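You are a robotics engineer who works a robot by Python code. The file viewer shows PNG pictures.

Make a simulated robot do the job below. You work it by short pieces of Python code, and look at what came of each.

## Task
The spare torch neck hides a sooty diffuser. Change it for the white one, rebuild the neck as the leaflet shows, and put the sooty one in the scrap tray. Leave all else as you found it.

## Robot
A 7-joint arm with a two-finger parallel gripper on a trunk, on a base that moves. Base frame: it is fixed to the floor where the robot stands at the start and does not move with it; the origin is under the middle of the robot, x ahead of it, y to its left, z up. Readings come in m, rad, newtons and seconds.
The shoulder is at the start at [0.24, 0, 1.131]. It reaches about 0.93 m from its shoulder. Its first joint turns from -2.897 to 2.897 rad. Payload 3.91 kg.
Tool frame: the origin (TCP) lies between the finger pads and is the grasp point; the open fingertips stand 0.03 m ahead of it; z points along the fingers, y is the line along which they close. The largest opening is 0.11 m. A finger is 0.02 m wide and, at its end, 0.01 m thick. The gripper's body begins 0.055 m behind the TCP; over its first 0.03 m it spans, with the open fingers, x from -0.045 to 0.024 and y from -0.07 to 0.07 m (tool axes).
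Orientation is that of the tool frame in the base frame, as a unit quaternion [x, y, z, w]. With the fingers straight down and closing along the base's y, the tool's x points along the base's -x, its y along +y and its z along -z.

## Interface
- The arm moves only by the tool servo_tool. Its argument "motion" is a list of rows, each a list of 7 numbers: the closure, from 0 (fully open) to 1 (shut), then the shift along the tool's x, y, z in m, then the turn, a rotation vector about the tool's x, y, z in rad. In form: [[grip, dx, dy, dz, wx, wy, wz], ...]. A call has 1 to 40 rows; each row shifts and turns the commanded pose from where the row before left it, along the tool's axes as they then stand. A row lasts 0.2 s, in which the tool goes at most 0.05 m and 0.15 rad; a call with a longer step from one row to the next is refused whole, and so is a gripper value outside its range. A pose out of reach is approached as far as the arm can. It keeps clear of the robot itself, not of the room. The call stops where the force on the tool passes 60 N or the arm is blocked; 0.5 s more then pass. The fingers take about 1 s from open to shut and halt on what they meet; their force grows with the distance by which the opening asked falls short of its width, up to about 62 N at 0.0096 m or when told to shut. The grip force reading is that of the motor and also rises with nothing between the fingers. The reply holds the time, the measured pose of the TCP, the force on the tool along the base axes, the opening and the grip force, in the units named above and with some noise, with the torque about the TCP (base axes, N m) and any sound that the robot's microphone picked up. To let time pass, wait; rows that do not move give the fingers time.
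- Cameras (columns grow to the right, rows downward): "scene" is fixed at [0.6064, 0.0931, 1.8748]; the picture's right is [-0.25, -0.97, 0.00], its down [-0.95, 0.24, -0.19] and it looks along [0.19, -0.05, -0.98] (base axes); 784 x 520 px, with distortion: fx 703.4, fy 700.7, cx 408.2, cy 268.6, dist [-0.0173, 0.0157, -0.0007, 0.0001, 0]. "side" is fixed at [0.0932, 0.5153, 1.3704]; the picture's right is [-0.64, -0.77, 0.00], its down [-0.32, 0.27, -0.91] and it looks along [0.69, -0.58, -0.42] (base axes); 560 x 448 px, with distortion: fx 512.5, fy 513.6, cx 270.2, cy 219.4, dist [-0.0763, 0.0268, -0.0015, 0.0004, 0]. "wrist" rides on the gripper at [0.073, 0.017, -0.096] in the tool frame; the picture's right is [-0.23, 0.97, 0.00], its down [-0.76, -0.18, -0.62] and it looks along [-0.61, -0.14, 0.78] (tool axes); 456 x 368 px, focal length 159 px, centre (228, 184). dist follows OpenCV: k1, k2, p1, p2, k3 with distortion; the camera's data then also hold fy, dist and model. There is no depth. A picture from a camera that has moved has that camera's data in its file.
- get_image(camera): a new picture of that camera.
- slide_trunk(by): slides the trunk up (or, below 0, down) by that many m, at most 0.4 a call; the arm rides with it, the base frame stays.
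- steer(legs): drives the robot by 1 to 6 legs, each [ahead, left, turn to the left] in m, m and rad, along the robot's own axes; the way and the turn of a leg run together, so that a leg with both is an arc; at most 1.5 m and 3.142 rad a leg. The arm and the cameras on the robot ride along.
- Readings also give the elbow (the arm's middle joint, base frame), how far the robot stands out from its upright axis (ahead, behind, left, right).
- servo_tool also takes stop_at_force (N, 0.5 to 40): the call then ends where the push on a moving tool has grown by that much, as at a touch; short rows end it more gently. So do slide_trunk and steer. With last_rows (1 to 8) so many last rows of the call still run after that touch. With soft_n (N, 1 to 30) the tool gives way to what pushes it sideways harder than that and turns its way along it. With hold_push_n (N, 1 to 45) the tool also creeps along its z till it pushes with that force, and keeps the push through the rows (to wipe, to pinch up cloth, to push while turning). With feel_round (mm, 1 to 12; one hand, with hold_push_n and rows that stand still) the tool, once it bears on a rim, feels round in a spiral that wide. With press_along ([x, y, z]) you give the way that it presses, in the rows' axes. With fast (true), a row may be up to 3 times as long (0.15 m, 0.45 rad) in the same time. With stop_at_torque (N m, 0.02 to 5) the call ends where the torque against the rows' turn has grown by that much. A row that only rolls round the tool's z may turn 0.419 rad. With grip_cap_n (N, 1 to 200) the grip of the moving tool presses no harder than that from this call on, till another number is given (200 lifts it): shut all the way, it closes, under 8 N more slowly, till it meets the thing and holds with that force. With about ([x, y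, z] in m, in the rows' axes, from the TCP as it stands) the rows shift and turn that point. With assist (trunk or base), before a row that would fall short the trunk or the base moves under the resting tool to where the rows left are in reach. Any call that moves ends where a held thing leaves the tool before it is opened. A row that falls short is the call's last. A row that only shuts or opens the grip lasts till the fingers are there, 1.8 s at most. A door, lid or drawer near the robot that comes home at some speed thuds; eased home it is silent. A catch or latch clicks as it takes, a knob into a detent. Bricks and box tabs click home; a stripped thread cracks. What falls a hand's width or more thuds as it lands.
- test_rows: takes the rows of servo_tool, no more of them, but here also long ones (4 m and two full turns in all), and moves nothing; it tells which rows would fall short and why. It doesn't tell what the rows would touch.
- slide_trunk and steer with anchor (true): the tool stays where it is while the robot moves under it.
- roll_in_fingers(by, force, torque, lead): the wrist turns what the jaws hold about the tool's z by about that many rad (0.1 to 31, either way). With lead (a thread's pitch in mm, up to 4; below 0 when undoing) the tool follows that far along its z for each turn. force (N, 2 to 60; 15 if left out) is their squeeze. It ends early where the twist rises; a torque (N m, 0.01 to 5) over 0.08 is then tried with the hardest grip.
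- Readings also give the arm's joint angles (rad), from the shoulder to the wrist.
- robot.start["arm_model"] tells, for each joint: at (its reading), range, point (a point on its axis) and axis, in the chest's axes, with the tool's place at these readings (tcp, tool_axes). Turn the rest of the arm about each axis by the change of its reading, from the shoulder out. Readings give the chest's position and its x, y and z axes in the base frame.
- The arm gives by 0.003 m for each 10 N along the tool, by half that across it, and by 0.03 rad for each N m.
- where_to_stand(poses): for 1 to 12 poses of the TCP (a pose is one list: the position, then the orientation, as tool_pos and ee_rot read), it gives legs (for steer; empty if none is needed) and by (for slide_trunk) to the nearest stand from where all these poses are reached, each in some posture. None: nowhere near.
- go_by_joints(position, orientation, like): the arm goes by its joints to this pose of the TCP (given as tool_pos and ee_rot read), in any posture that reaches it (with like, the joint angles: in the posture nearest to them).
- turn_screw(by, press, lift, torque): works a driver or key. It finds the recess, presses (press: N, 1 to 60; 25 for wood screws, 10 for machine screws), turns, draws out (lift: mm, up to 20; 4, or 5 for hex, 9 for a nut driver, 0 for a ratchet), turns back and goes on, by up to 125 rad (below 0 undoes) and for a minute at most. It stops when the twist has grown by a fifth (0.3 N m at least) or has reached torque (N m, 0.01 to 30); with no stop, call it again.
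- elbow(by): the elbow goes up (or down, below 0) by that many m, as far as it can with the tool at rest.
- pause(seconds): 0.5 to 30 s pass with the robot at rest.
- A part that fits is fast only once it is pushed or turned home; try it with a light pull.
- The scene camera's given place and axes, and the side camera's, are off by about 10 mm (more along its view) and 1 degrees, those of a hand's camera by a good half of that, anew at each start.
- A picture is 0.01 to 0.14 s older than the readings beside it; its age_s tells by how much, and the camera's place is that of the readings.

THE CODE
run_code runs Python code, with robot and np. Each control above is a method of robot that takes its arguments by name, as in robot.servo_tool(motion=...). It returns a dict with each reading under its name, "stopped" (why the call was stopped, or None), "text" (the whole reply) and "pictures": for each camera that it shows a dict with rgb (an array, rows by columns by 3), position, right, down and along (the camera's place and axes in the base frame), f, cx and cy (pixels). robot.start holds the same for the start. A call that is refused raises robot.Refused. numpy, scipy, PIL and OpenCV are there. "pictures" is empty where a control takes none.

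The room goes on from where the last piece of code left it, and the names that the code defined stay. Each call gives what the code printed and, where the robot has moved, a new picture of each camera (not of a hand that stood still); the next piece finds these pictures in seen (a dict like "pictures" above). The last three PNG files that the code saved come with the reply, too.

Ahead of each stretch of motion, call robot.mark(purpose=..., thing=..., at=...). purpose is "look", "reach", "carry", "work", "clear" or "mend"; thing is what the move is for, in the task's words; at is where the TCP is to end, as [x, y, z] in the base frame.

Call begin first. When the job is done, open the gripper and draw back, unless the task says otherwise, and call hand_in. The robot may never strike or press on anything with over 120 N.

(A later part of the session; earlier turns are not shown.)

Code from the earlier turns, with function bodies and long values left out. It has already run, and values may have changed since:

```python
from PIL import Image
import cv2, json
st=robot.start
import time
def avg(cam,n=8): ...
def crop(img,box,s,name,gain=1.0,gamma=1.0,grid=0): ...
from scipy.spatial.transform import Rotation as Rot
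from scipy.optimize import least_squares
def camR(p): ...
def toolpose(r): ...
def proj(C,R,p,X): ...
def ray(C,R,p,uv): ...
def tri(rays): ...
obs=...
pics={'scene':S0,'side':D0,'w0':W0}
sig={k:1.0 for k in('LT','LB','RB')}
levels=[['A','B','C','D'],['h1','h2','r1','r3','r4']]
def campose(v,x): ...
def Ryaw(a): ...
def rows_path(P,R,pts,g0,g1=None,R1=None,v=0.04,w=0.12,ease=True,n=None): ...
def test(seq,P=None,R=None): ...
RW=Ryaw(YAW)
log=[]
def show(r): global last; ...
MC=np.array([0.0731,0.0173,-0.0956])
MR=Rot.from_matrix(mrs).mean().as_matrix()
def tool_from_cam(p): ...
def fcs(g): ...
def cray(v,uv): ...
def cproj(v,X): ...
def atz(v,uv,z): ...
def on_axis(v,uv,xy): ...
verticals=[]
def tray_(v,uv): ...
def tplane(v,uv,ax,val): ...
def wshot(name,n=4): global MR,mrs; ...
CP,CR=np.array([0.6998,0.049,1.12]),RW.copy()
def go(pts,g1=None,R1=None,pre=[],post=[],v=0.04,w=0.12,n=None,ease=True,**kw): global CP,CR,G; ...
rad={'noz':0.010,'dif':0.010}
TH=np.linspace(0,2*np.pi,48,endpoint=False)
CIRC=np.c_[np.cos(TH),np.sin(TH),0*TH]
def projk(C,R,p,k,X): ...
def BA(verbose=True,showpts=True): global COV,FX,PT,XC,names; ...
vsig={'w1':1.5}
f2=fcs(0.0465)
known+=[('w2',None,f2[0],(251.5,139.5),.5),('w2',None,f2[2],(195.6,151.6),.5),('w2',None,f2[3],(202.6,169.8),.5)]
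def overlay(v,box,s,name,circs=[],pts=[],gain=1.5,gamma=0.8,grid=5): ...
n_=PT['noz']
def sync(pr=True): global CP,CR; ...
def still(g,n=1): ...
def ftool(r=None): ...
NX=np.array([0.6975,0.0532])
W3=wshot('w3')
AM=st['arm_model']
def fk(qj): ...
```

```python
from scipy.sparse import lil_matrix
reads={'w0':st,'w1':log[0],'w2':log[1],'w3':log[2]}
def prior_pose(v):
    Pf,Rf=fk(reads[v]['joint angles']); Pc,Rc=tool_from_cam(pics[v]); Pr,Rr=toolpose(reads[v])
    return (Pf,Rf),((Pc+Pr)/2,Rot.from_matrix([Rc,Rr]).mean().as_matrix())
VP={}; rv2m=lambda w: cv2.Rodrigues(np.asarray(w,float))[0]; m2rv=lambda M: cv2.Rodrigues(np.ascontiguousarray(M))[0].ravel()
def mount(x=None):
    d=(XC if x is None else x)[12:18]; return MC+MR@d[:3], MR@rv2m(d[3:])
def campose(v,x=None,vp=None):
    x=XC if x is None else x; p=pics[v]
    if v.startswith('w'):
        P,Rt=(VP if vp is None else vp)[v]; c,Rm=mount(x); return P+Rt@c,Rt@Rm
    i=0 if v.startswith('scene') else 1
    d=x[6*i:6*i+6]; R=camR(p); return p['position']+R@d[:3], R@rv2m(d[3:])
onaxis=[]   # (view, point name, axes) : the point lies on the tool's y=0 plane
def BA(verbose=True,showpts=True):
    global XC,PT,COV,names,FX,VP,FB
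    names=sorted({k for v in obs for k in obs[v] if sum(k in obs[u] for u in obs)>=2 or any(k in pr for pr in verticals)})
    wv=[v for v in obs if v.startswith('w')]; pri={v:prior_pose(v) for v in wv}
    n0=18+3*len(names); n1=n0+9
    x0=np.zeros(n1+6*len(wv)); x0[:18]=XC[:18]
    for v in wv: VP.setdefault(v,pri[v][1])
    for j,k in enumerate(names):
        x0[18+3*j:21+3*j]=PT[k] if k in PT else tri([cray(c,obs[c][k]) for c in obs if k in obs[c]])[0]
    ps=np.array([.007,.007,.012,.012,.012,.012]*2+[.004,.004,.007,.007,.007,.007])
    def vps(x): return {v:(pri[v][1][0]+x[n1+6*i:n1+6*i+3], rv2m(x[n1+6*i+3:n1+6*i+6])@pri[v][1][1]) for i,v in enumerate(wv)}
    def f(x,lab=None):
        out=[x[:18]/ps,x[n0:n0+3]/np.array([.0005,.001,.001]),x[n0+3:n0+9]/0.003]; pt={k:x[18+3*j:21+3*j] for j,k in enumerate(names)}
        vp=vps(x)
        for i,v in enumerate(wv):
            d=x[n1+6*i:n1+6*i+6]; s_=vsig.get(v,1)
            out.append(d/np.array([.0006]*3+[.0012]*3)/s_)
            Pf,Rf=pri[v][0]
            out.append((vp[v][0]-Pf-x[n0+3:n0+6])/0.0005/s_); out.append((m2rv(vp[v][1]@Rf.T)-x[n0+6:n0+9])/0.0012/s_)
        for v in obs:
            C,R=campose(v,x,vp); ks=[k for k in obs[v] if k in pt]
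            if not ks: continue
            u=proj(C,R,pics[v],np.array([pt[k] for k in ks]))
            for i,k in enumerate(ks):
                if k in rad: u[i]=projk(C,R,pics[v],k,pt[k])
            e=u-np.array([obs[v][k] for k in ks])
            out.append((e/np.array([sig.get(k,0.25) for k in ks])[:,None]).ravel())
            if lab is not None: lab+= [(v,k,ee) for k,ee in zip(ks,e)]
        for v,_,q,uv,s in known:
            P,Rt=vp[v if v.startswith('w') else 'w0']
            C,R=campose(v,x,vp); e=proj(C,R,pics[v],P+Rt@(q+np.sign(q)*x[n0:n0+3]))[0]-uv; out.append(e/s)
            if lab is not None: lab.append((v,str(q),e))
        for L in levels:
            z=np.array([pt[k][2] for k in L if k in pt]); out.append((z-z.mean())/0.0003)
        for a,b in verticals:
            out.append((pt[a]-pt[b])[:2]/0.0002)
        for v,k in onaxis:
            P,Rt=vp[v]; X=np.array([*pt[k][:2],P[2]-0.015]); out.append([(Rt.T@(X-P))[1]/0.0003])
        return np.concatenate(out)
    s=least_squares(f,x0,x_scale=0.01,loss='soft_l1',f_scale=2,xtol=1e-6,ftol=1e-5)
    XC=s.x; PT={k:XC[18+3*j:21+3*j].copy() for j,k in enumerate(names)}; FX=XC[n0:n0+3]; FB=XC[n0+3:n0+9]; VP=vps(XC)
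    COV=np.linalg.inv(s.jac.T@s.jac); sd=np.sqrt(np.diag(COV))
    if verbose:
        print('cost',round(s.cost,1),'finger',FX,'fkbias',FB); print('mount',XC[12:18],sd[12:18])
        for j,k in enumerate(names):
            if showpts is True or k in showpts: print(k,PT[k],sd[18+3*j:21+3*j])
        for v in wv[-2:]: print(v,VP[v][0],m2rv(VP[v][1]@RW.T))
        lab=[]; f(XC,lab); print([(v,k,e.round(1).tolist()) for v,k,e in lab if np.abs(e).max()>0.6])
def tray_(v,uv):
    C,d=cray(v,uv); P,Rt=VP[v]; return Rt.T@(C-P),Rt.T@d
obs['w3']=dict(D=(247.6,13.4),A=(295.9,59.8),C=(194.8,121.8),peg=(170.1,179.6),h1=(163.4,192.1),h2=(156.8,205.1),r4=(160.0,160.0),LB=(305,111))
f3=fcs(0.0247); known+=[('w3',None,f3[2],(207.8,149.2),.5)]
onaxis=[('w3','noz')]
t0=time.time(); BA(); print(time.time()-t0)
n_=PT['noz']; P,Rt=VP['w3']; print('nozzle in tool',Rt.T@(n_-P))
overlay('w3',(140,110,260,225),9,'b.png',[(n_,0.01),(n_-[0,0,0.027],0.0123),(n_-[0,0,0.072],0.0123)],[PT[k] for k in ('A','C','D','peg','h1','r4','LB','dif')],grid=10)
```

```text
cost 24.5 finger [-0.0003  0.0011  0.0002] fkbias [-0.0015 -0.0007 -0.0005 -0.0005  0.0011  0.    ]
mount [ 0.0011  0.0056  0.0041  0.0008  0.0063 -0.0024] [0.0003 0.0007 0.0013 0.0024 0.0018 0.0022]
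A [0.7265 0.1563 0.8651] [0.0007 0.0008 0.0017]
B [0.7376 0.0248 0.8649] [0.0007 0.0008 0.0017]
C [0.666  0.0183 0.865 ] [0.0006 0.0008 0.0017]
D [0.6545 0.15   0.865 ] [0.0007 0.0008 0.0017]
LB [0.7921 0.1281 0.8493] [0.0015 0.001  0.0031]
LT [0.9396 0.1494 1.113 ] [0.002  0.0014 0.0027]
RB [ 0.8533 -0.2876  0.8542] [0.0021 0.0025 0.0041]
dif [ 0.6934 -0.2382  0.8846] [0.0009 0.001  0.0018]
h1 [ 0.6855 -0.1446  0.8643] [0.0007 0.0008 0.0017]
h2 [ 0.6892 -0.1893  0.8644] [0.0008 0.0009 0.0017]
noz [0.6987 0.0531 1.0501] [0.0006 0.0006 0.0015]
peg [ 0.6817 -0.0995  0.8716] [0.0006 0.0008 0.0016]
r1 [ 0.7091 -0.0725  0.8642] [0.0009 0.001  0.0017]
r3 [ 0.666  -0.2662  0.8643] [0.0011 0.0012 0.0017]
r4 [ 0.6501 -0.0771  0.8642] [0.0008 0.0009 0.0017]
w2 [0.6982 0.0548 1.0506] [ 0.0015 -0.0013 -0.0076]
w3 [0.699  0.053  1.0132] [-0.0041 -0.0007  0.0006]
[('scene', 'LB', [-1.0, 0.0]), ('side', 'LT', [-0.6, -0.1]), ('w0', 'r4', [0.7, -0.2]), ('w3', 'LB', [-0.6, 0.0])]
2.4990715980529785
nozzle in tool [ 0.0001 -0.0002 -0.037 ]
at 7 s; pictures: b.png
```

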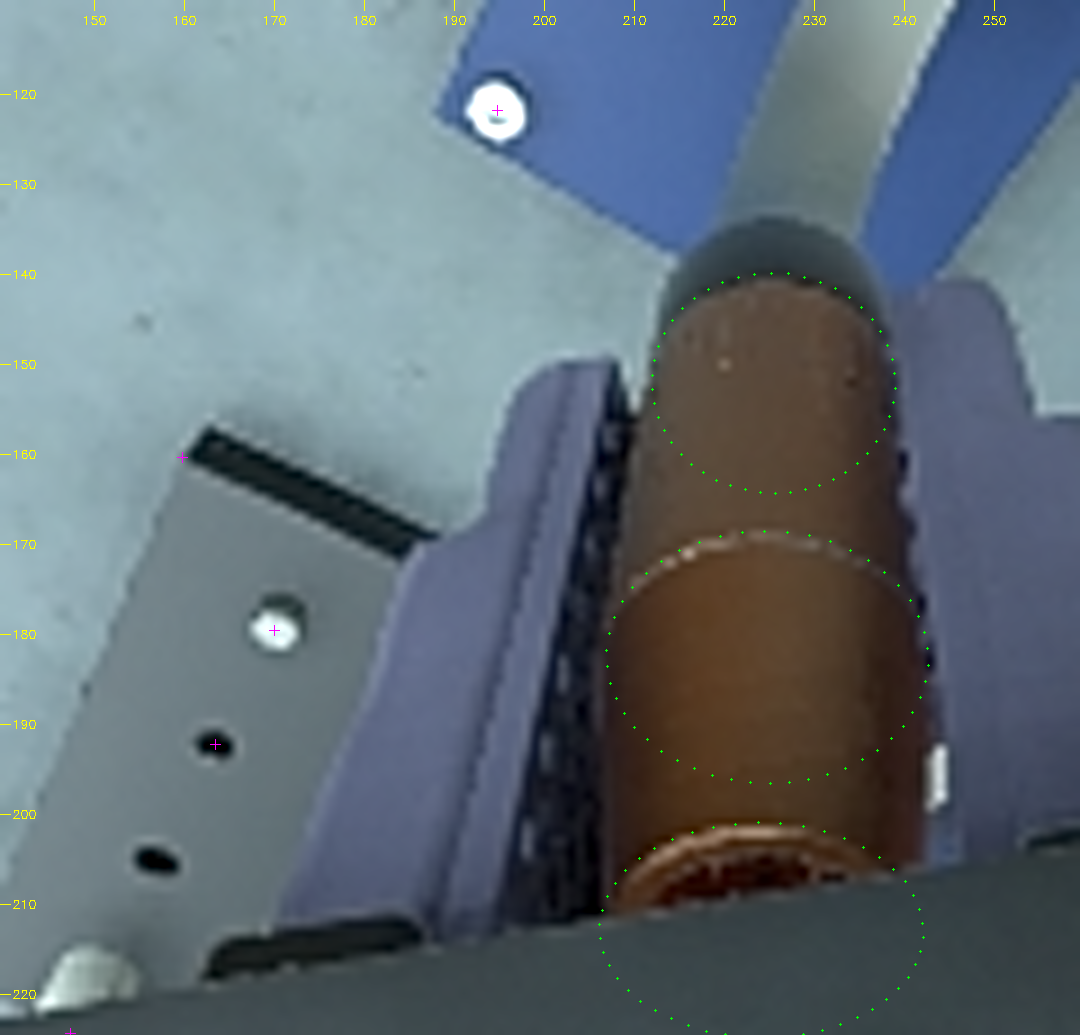

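```python
CP,CR=VP['w3']
robot.mark(purpose='work',thing='nozzle',at=[0.699,0.053,1.027])
r=show(robot.servo_tool(motion=[[1,0,0,-0.001,0,0,0]]*14,stop_at_force=18))
print(r['stopped'],fk(r['joint angles'])[0]+FB[:3])
W4=wshot('w4'); crop(W4['rgb'],(170,110,300,225),9,'a.png',1.6,0.8,10)
```

```text
t: 10.7
tool_pos: [0.7001, 0.0546, 1.0264]
ee_rot: [0.342, 0.94, -0.002, 0.001]
wrist_force: [0.1, -0.1, -0.2]
wrist_torque: [-0.04, -0.01, 0.01]
finger_gap: 0.0247
grip_force: 29.8
joint angles: [-1.091, 1.716, 1.412, 1.915, -1.765, -1.667, -0.148]
elbow: [0.4378, 0.2984, 1.1886]
joints allow a turn about the tool's z of: [3.142, -2.967]
trunk travel left (down, up): [-0.646, 0.036]
robot x, y, heading: [-0.0006, 0.0004, -0.003]
stands out: [0.753, 0.34, 0.368, 0.34]
chest position: [0.1419, 0.0012, 1.1314]
chest axes: [[1.0, 0.0, -0.0001], [0.0, 1.0, 0.0], [0.0001, 0.0, 1.0]]
heard: pop
None [0.6976 0.0537 1.0253]
w4 tool by cam [0.6984 0.053  1.0258] rot err vs RW [-0.0042  0.0008  0.0009]
at 11 s; pictures: scene, wrist, side, a.png
```

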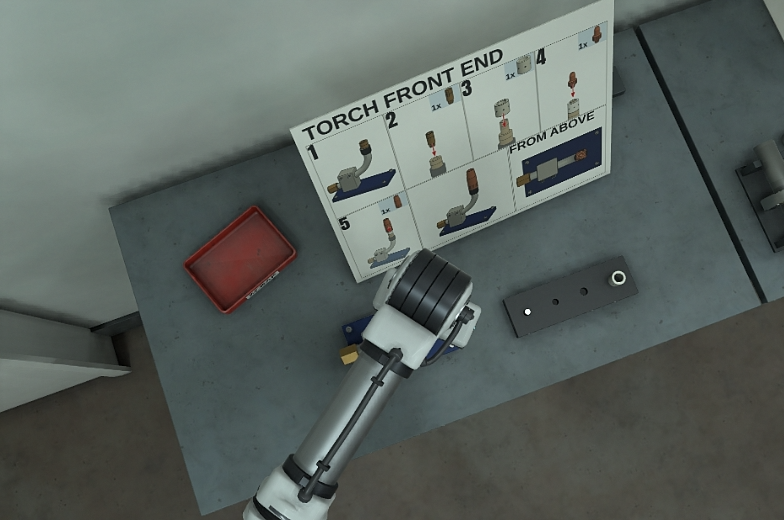

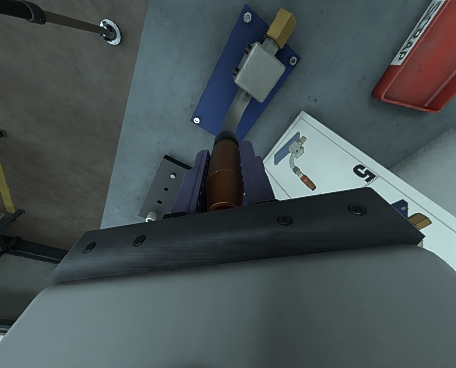

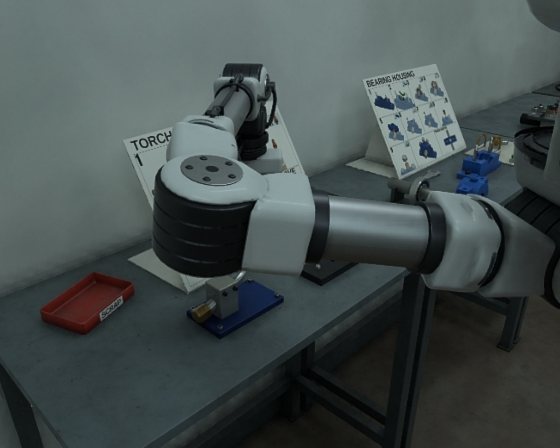

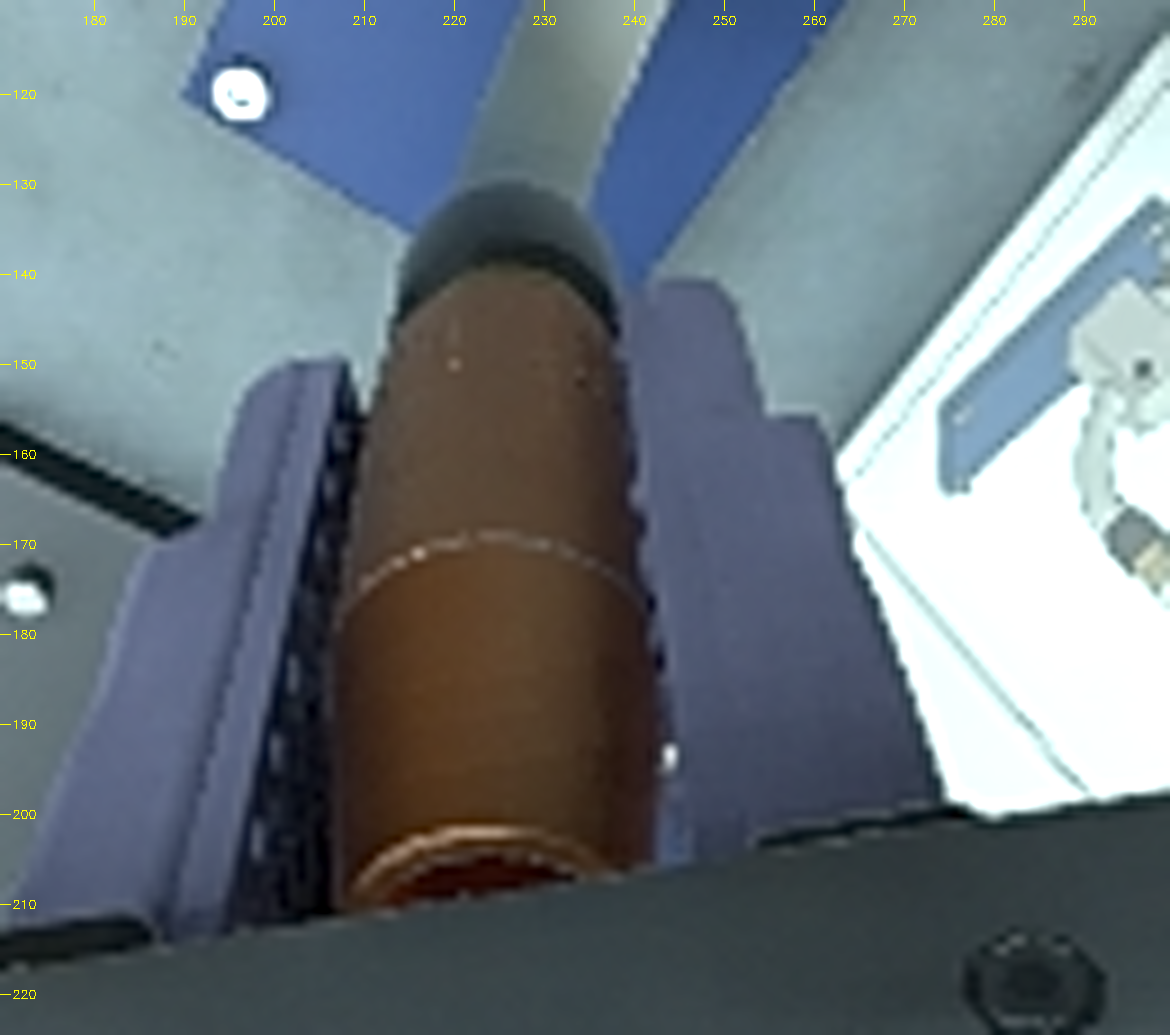

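```python
def est(r=None):
    """best estimate of the tool pose from reading, camera place and joints"""
    r=last if r is None else r
    p=robot.get_image(camera='wrist')['pictures']['wrist']
    Pc,Rc=tool_from_cam(p); Pr,Rr=toolpose(r); Pf,Rf=fk(r['joint angles']); Pf=Pf+FB[:3]; Rf=rv2m(FB[3:])@Rf
    return (Pc+Pr+2.5*Pf)/4.5, Rot.from_matrix([Rc,Rr,Rf]).mean([1,1,2]).as_matrix()
def sync(pr=True):
    global CP,CR
    P,Rt=est()
    if pr: print('est',P,'minus cmd (mm)',((P-CP)*1000).round(1),'rot',m2rv(Rt@CR.T))
    CP,CR=P,Rt; return P,Rt
def wshot(name,n=4):
    p=avg('wrist',n); pics[name]=p; reads[name]=last; VP[name]=est(); return p
reads['w4']=last
CP=CP+[0,0,0.014]; sync()
pg=PT['peg']
robot.mark(purpose='carry',thing='nozzle',at=[pg[0],pg[1],0.903])
go([[CP[0],CP[1],1.118],[pg[0]+0.005,pg[1]+0.04,1.10],[pg[0],pg[1],1.0],[pg[0],pg[1],0.928]],R1=RW,v=0.035)
sync()
W5=wshot('w5'); D5=avg('side',8); S5=avg('scene',6); pics['side5']=D5; pics['scene5']=S5
overlay('w5',(150,90,300,225),8,'a.png',[(pg,0.005)],[PT[k] for k in ('peg','h1','h2','r4','r1')],grid=10)
crop(D5['rgb'],(215,170,395,300),7,'b.png',1.7,0.8,10)
crop(S5['rgb'],(400,290,450,340),16,'c.png',1.7,0.8,5)
```

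```text
est [0.6983 0.0538 1.0257] minus cmd (mm) [-0.6  0.8 -1.5] rot [-0.0002  0.0017  0.0001]
t: 13.7
tool_pos: [0.6829, -0.1001, 0.928]
ee_rot: [0.341, 0.94, 0.001, -0.001]
wrist_force: [0.7, 0.0, -1.0]
wrist_torque: [0.0, 0.01, 0.01]
finger_gap: 0.0247
grip_force: 30.4
joint angles: [-0.77, 1.676, 1.628, 1.981, -1.642, -1.477, -0.51]
elbow: [0.5211, 0.2258, 1.1637]
joints allow a turn about the tool's z of: [3.491, -2.618]
trunk travel left (down, up): [-0.646, 0.036]
robot x, y, heading: [-0.0006, 0.0004, -0.003]
stands out: [0.737, 0.34, 0.34, 0.34]
chest position: [0.1395, 0.0007, 1.1293]
chest axes: [[1.0, 0.0, -0.0001], [0.0, 1.0, 0.0], [0.0001, 0.0, 1.0]]
est [ 0.6829 -0.0987  0.9293] minus cmd (mm) [1.2 0.8 1.3] rot [ 0.0014 -0.0001  0.0028]
at 14 s; pictures: scene, wrist, side, a.png, b.png, c.png
```

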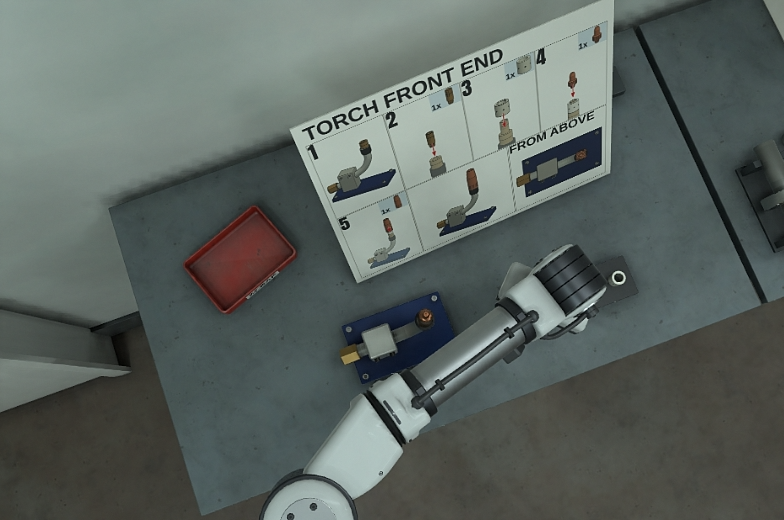

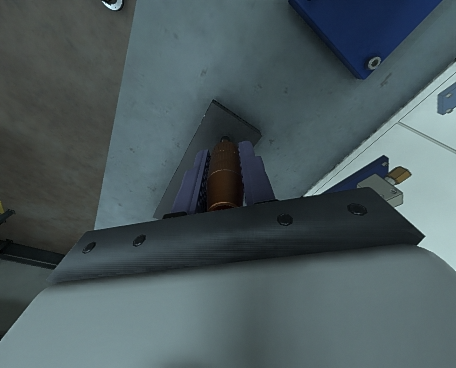

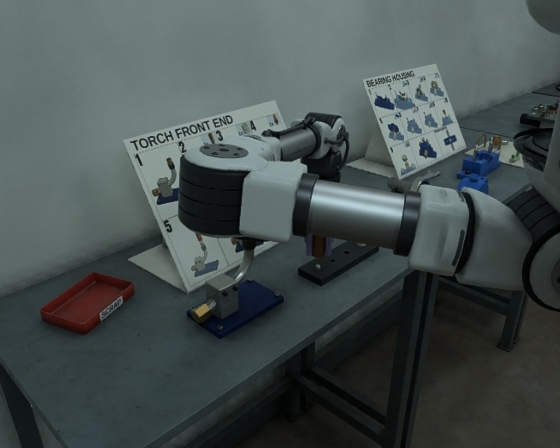

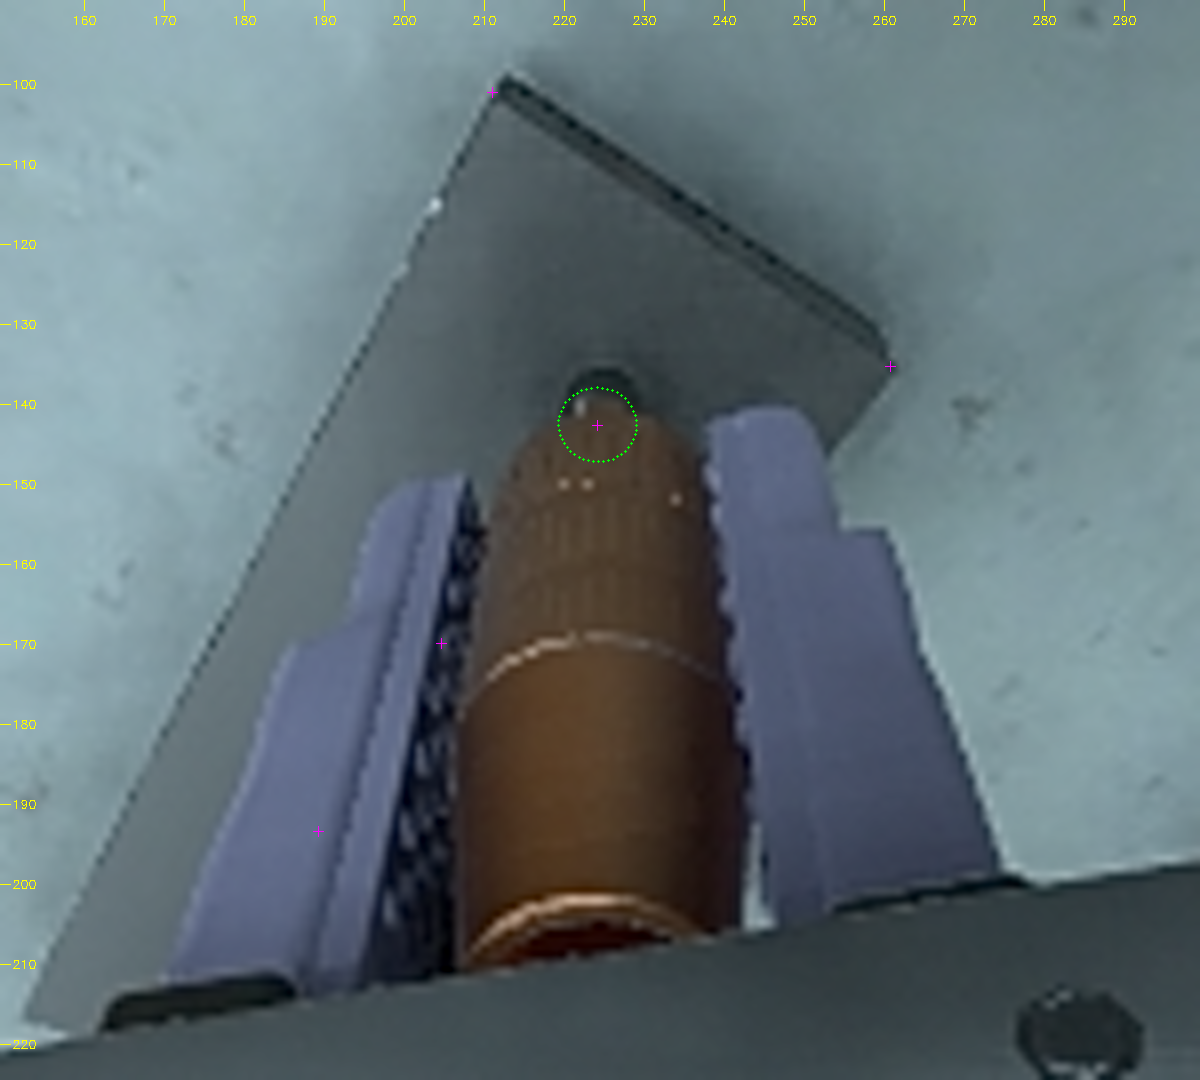

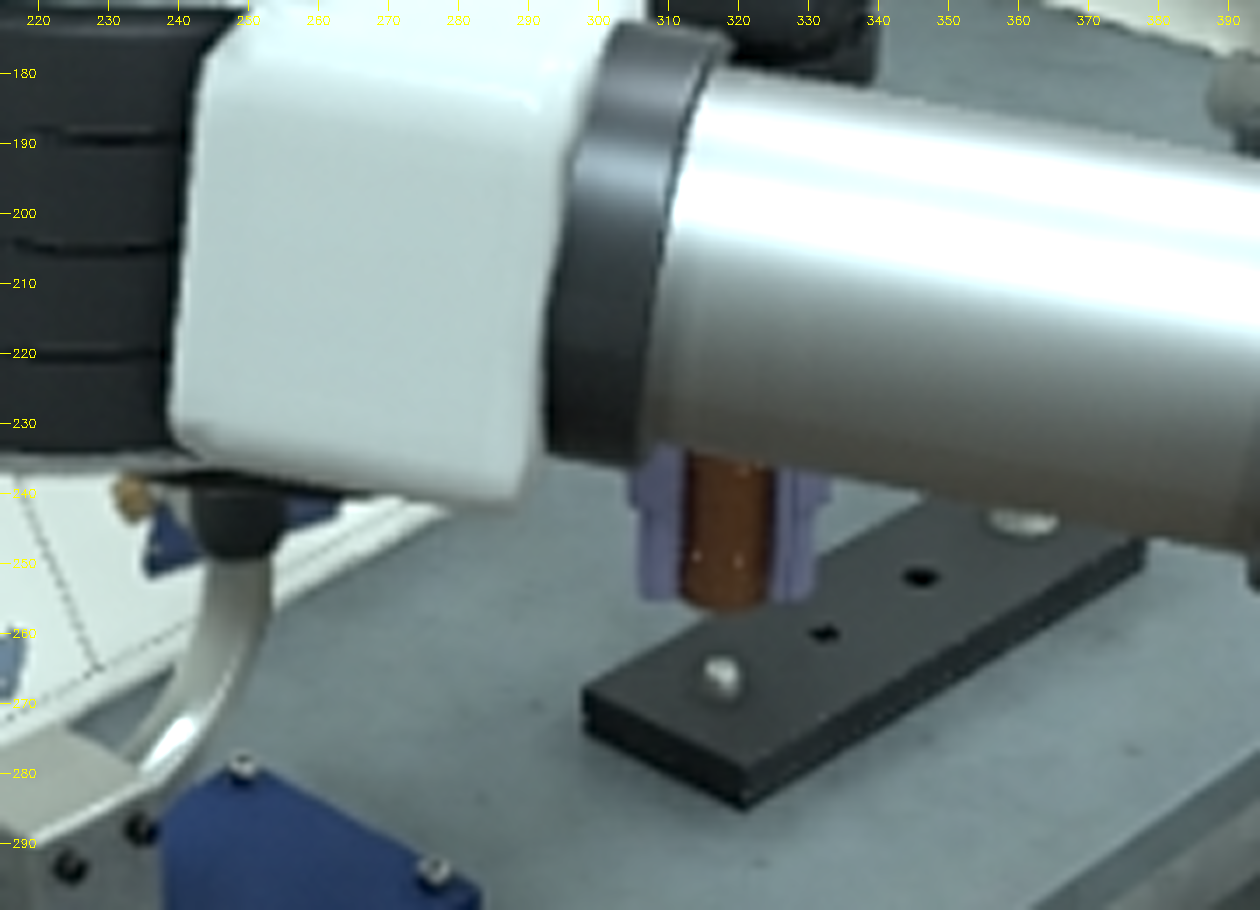

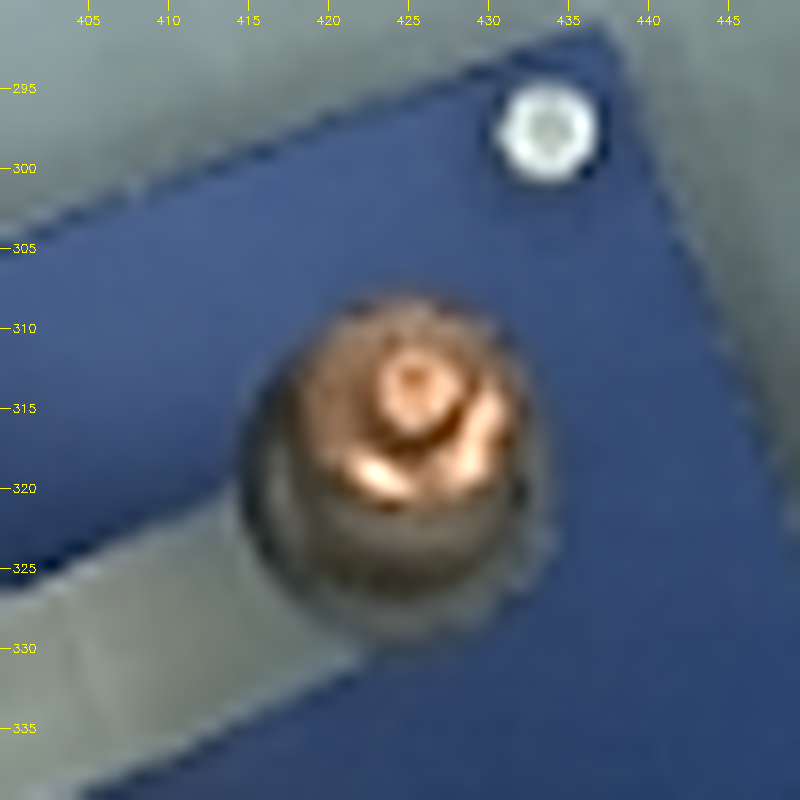

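```python
obs['w5']=dict(r4=(211.2,101.3),r1=(260.8,135.3),r3=(152.3,216.5))
def down_rows(g,steps,dxy=(0,0),R=None):
    """rows straight down (base z) by the given steps; the side shift goes into the first rows"""
    R=CR if R is None else R; rows=[]; k=min(2,len(steps))
    for i,s in enumerate(steps):
        d=np.array([dxy[0]/k if i<k else 0,dxy[1]/k if i<k else 0,-s]); rows.append([g]+list(map(float,R.T@d))+[0,0,0])
    return rows
r=show(robot.servo_tool(motion=down_rows(1,[0.005]*4+[0.003]+[0.0012]*10,pg[:2]-CP[:2]),stop_at_force=4))
print(r['stopped']); sync()
W6=wshot('w6'); D6=avg('side',6); pics['side6']=D6
overlay('w6',(150,90,300,225),8,'a.png',[],[PT[k] for k in ('peg','h1','h2','r4','r1')],grid=10)
overlay('side6',(290,225,390,295),10,'b.png',[([*pg[:2],0.8643],0.0123)],gain=1.8,grid=10)
```

```text
t: 17.1
tool_pos: [0.6819, -0.1002, 0.8982]
ee_rot: [0.341, 0.94, 0.001, -0.001]
wrist_force: [-0.7, 0.0, 0.1]
wrist_torque: [-0.01, 0.0, 0.03]
finger_gap: 0.0247
grip_force: 30.3
joint angles: [-0.761, 1.644, 1.688, 1.983, -1.59, -1.435, -0.52]
elbow: [0.5249, 0.2256, 1.1502]
joints allow a turn about the tool's z of: [3.491, -2.443]
trunk travel left (down, up): [-0.644, 0.038]
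robot x, y, heading: [-0.0006, 0.0004, -0.003]
stands out: [0.736, 0.34, 0.34, 0.34]
chest position: [0.1407, -0.0005, 1.1289]
chest axes: [[1.0, 0.0, 0.0001], [0.0, 1.0, 0.0], [-0.0001, 0.0, 1.0]]
stopped in row 15: the force on the tool changed by as much as was asked; the commanded pose now lies on the row's line, as far along as the tool got
stopped in row 15: the force on the tool changed by as much as was asked; the commanded pose now lies on the row's line, as far along as the tool got
est [ 0.6811 -0.0997  0.8987] minus cmd (mm) [ -1.8  -1.  -30.6] rot [-0.0002  0.0005 -0.0011]
at 17 s; pictures: scene, wrist, side, a.png, b.png
```

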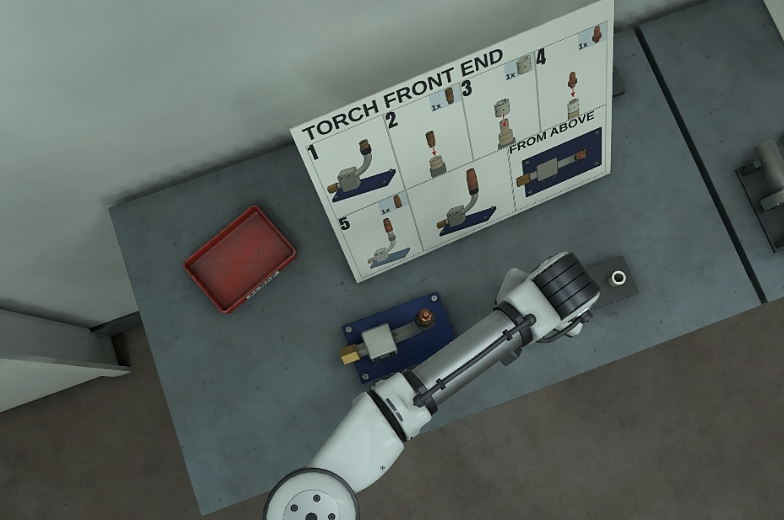

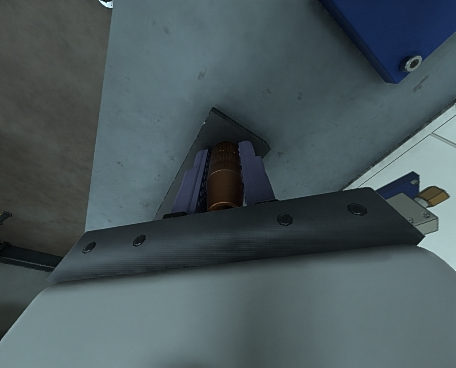

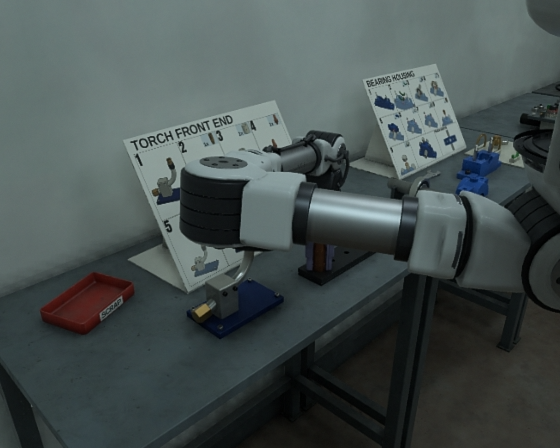

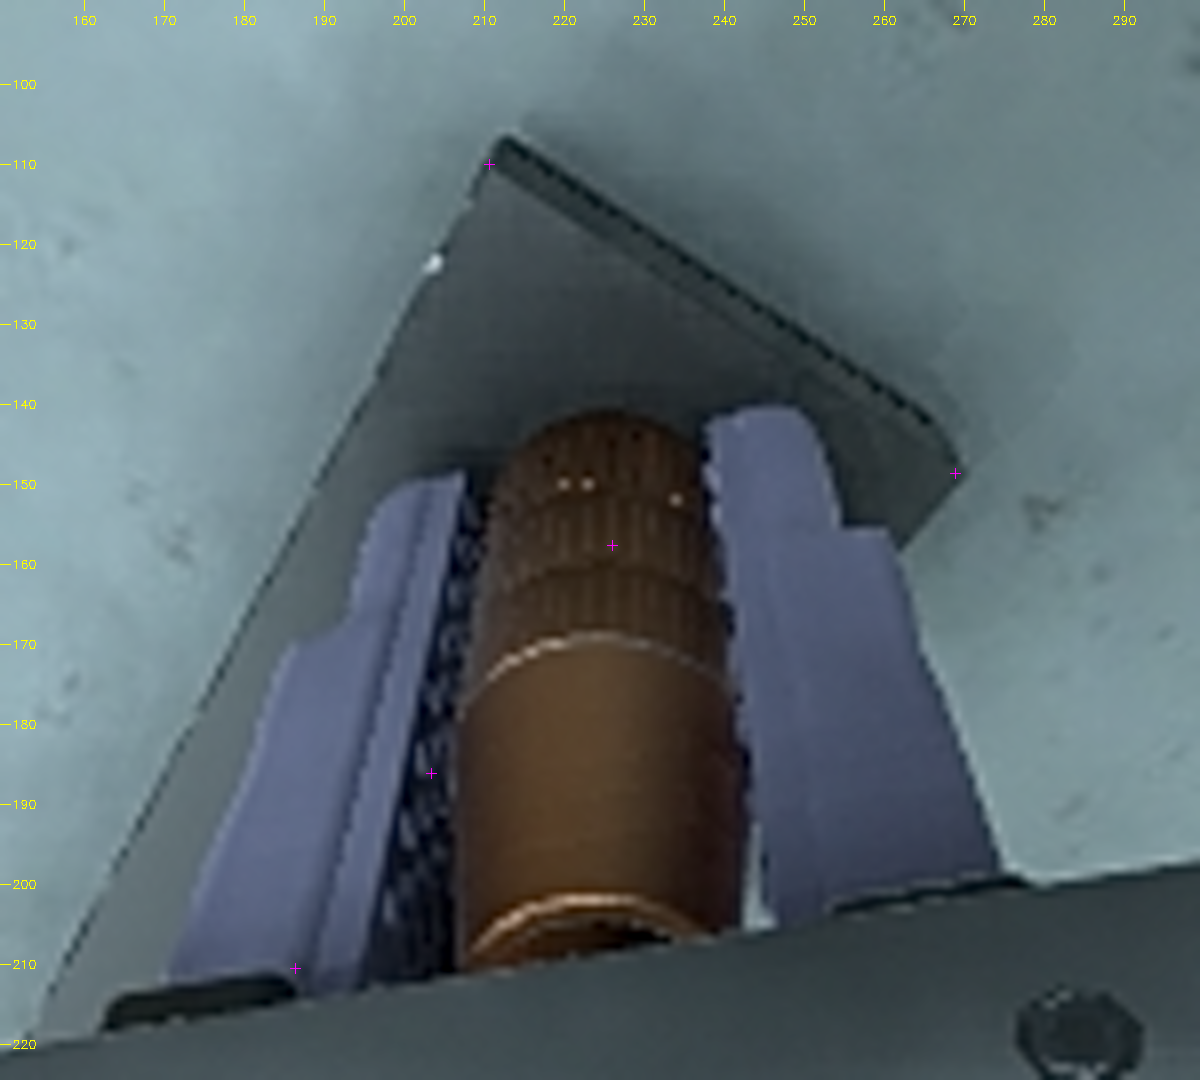

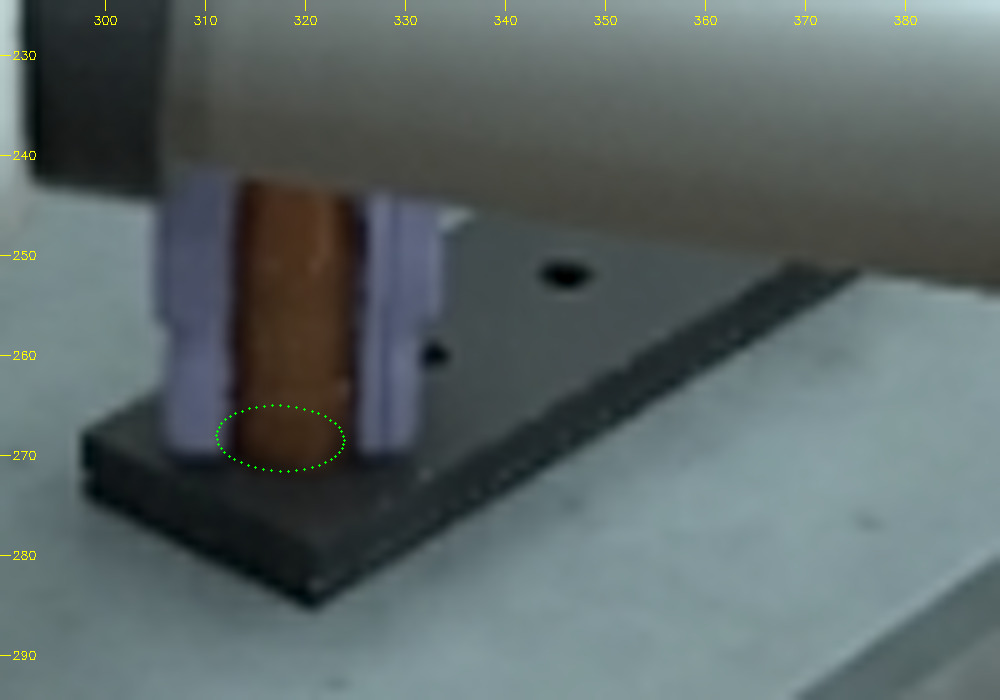

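```python
NOZ_RACK=CP.copy(); NOZ_SEAT=VP['w3'][0].copy()
_fk=fk
def fkr(r):
    P,R=_fk(r['joint angles']); return P+[0,0,-r['trunk travel left (down, up)'][0]-0.646],R
def prior_pose(v):
    Pf,Rf=fkr(reads[v]); Pc,Rc=tool_from_cam(pics[v]); Pr,Rr=toolpose(reads[v])
    return (Pf,Rf),((Pc+Pr)/2,Rot.from_matrix([Rc,Rr]).mean().as_matrix())
def est(r=None):
    r=last if r is None else r
    p=robot.get_image(camera='wrist')['pictures']['wrist']
    Pc,Rc=tool_from_cam(p); Pr,Rr=toolpose(r); Pf,Rf=fkr(r); Pf=Pf+FB[:3]; Rf=rv2m(FB[3:])@Rf
    return (Pc+Pr+2.5*Pf)/4.5, Rot.from_matrix([Rc,Rr,Rf]).mean([1,1,2]).as_matrix()
sync(); NOZ_RACK=CP.copy(); VP['w6']=(CP.copy(),CR.copy())
NX=PT['noz'][:2].copy()
robot.mark(purpose='clear',thing='nozzle',at=[CP[0],CP[1],0.99])
G=0.62
go([[CP[0],CP[1],0.985]],pre=still(0.62,2),v=0.03)
robot.mark(purpose='reach',thing='contact tip',at=[*NX,1.05])
go([[CP[0]+0.003,CP[1]+0.02,1.10],[NX[0],NX[1],1.108],[NX[0],NX[1],1.068]],g1=0.66,R1=RW,v=0.035,post=still(0.66,1))
sync()
W7=wshot('w7',6)
overlay('w7',(180,105,280,195),12,'a.png',[],[],grid=5)
overlay('w7',(140,0,320,225),5,'b.png',[],[PT[k] for k in ('A','C','D','peg','h1','r4','LB','dif')],grid=10)
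```

```text
est [ 0.6811 -0.0997  0.8976] minus cmd (mm) [ 0.   0.  -1.1] rot [0. 0. 0.]
t: 19.4
tool_pos: [0.6824, -0.1, 0.9856]
ee_rot: [0.341, 0.94, 0.001, 0.0]
wrist_force: [0.5, 0.2, 0.2]
wrist_torque: [0.01, -0.01, 0.03]
finger_gap: 0.0417
grip_force: 0.0
joint angles: [-0.773, 1.738, 1.52, 1.969, -1.744, -1.552, -0.501]
elbow: [0.5175, 0.221, 1.1938]
joints allow a turn about the tool's z of: [3.491, -2.618]
trunk travel left (down, up): [-0.644, 0.038]
robot x, y, heading: [-0.0006, 0.0004, -0.003]
stands out: [0.736, 0.34, 0.34, 0.34]
chest position: [0.1407, 0.0004, 1.1294]
chest axes: [[1.0, 0.0, 0.0001], [0.0, 1.0, 0.0], [-0.0001, 0.0, 1.0]]
t: 21.9
tool_pos: [0.7, 0.0532, 1.0662]
ee_rot: [0.342, 0.94, -0.002, -0.003]
wrist_force: [0.6, 0.2, -0.4]
wrist_torque: [-0.04, 0.03, -0.02]
finger_gap: 0.039
grip_force: 0.1
joint angles: [-1.079, 1.777, 1.347, 1.866, -1.841, -1.721, -0.134]
elbow: [0.4368, 0.2907, 1.2093]
joints allow a turn about the tool's z of: [3.142, -2.967]
trunk travel left (down, up): [-0.644, 0.038]
robot x, y, heading: [-0.0006, 0.0004, -0.003]
stands out: [0.755, 0.34, 0.362, 0.34]
chest position: [0.1398, -0.0001, 1.1289]
chest axes: [[1.0, 0.0, 0.0001], [0.0, 1.0, 0.0001], [-0.0001, -0.0001, 1.0]]
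est [0.6994 0.0535 1.0671] minus cmd (mm) [ 0.7  0.4 -0.9] rot [-0.0021  0.0064  0.0011]
at 22 s; pictures: scene, wrist, side, a.png, b.png
```

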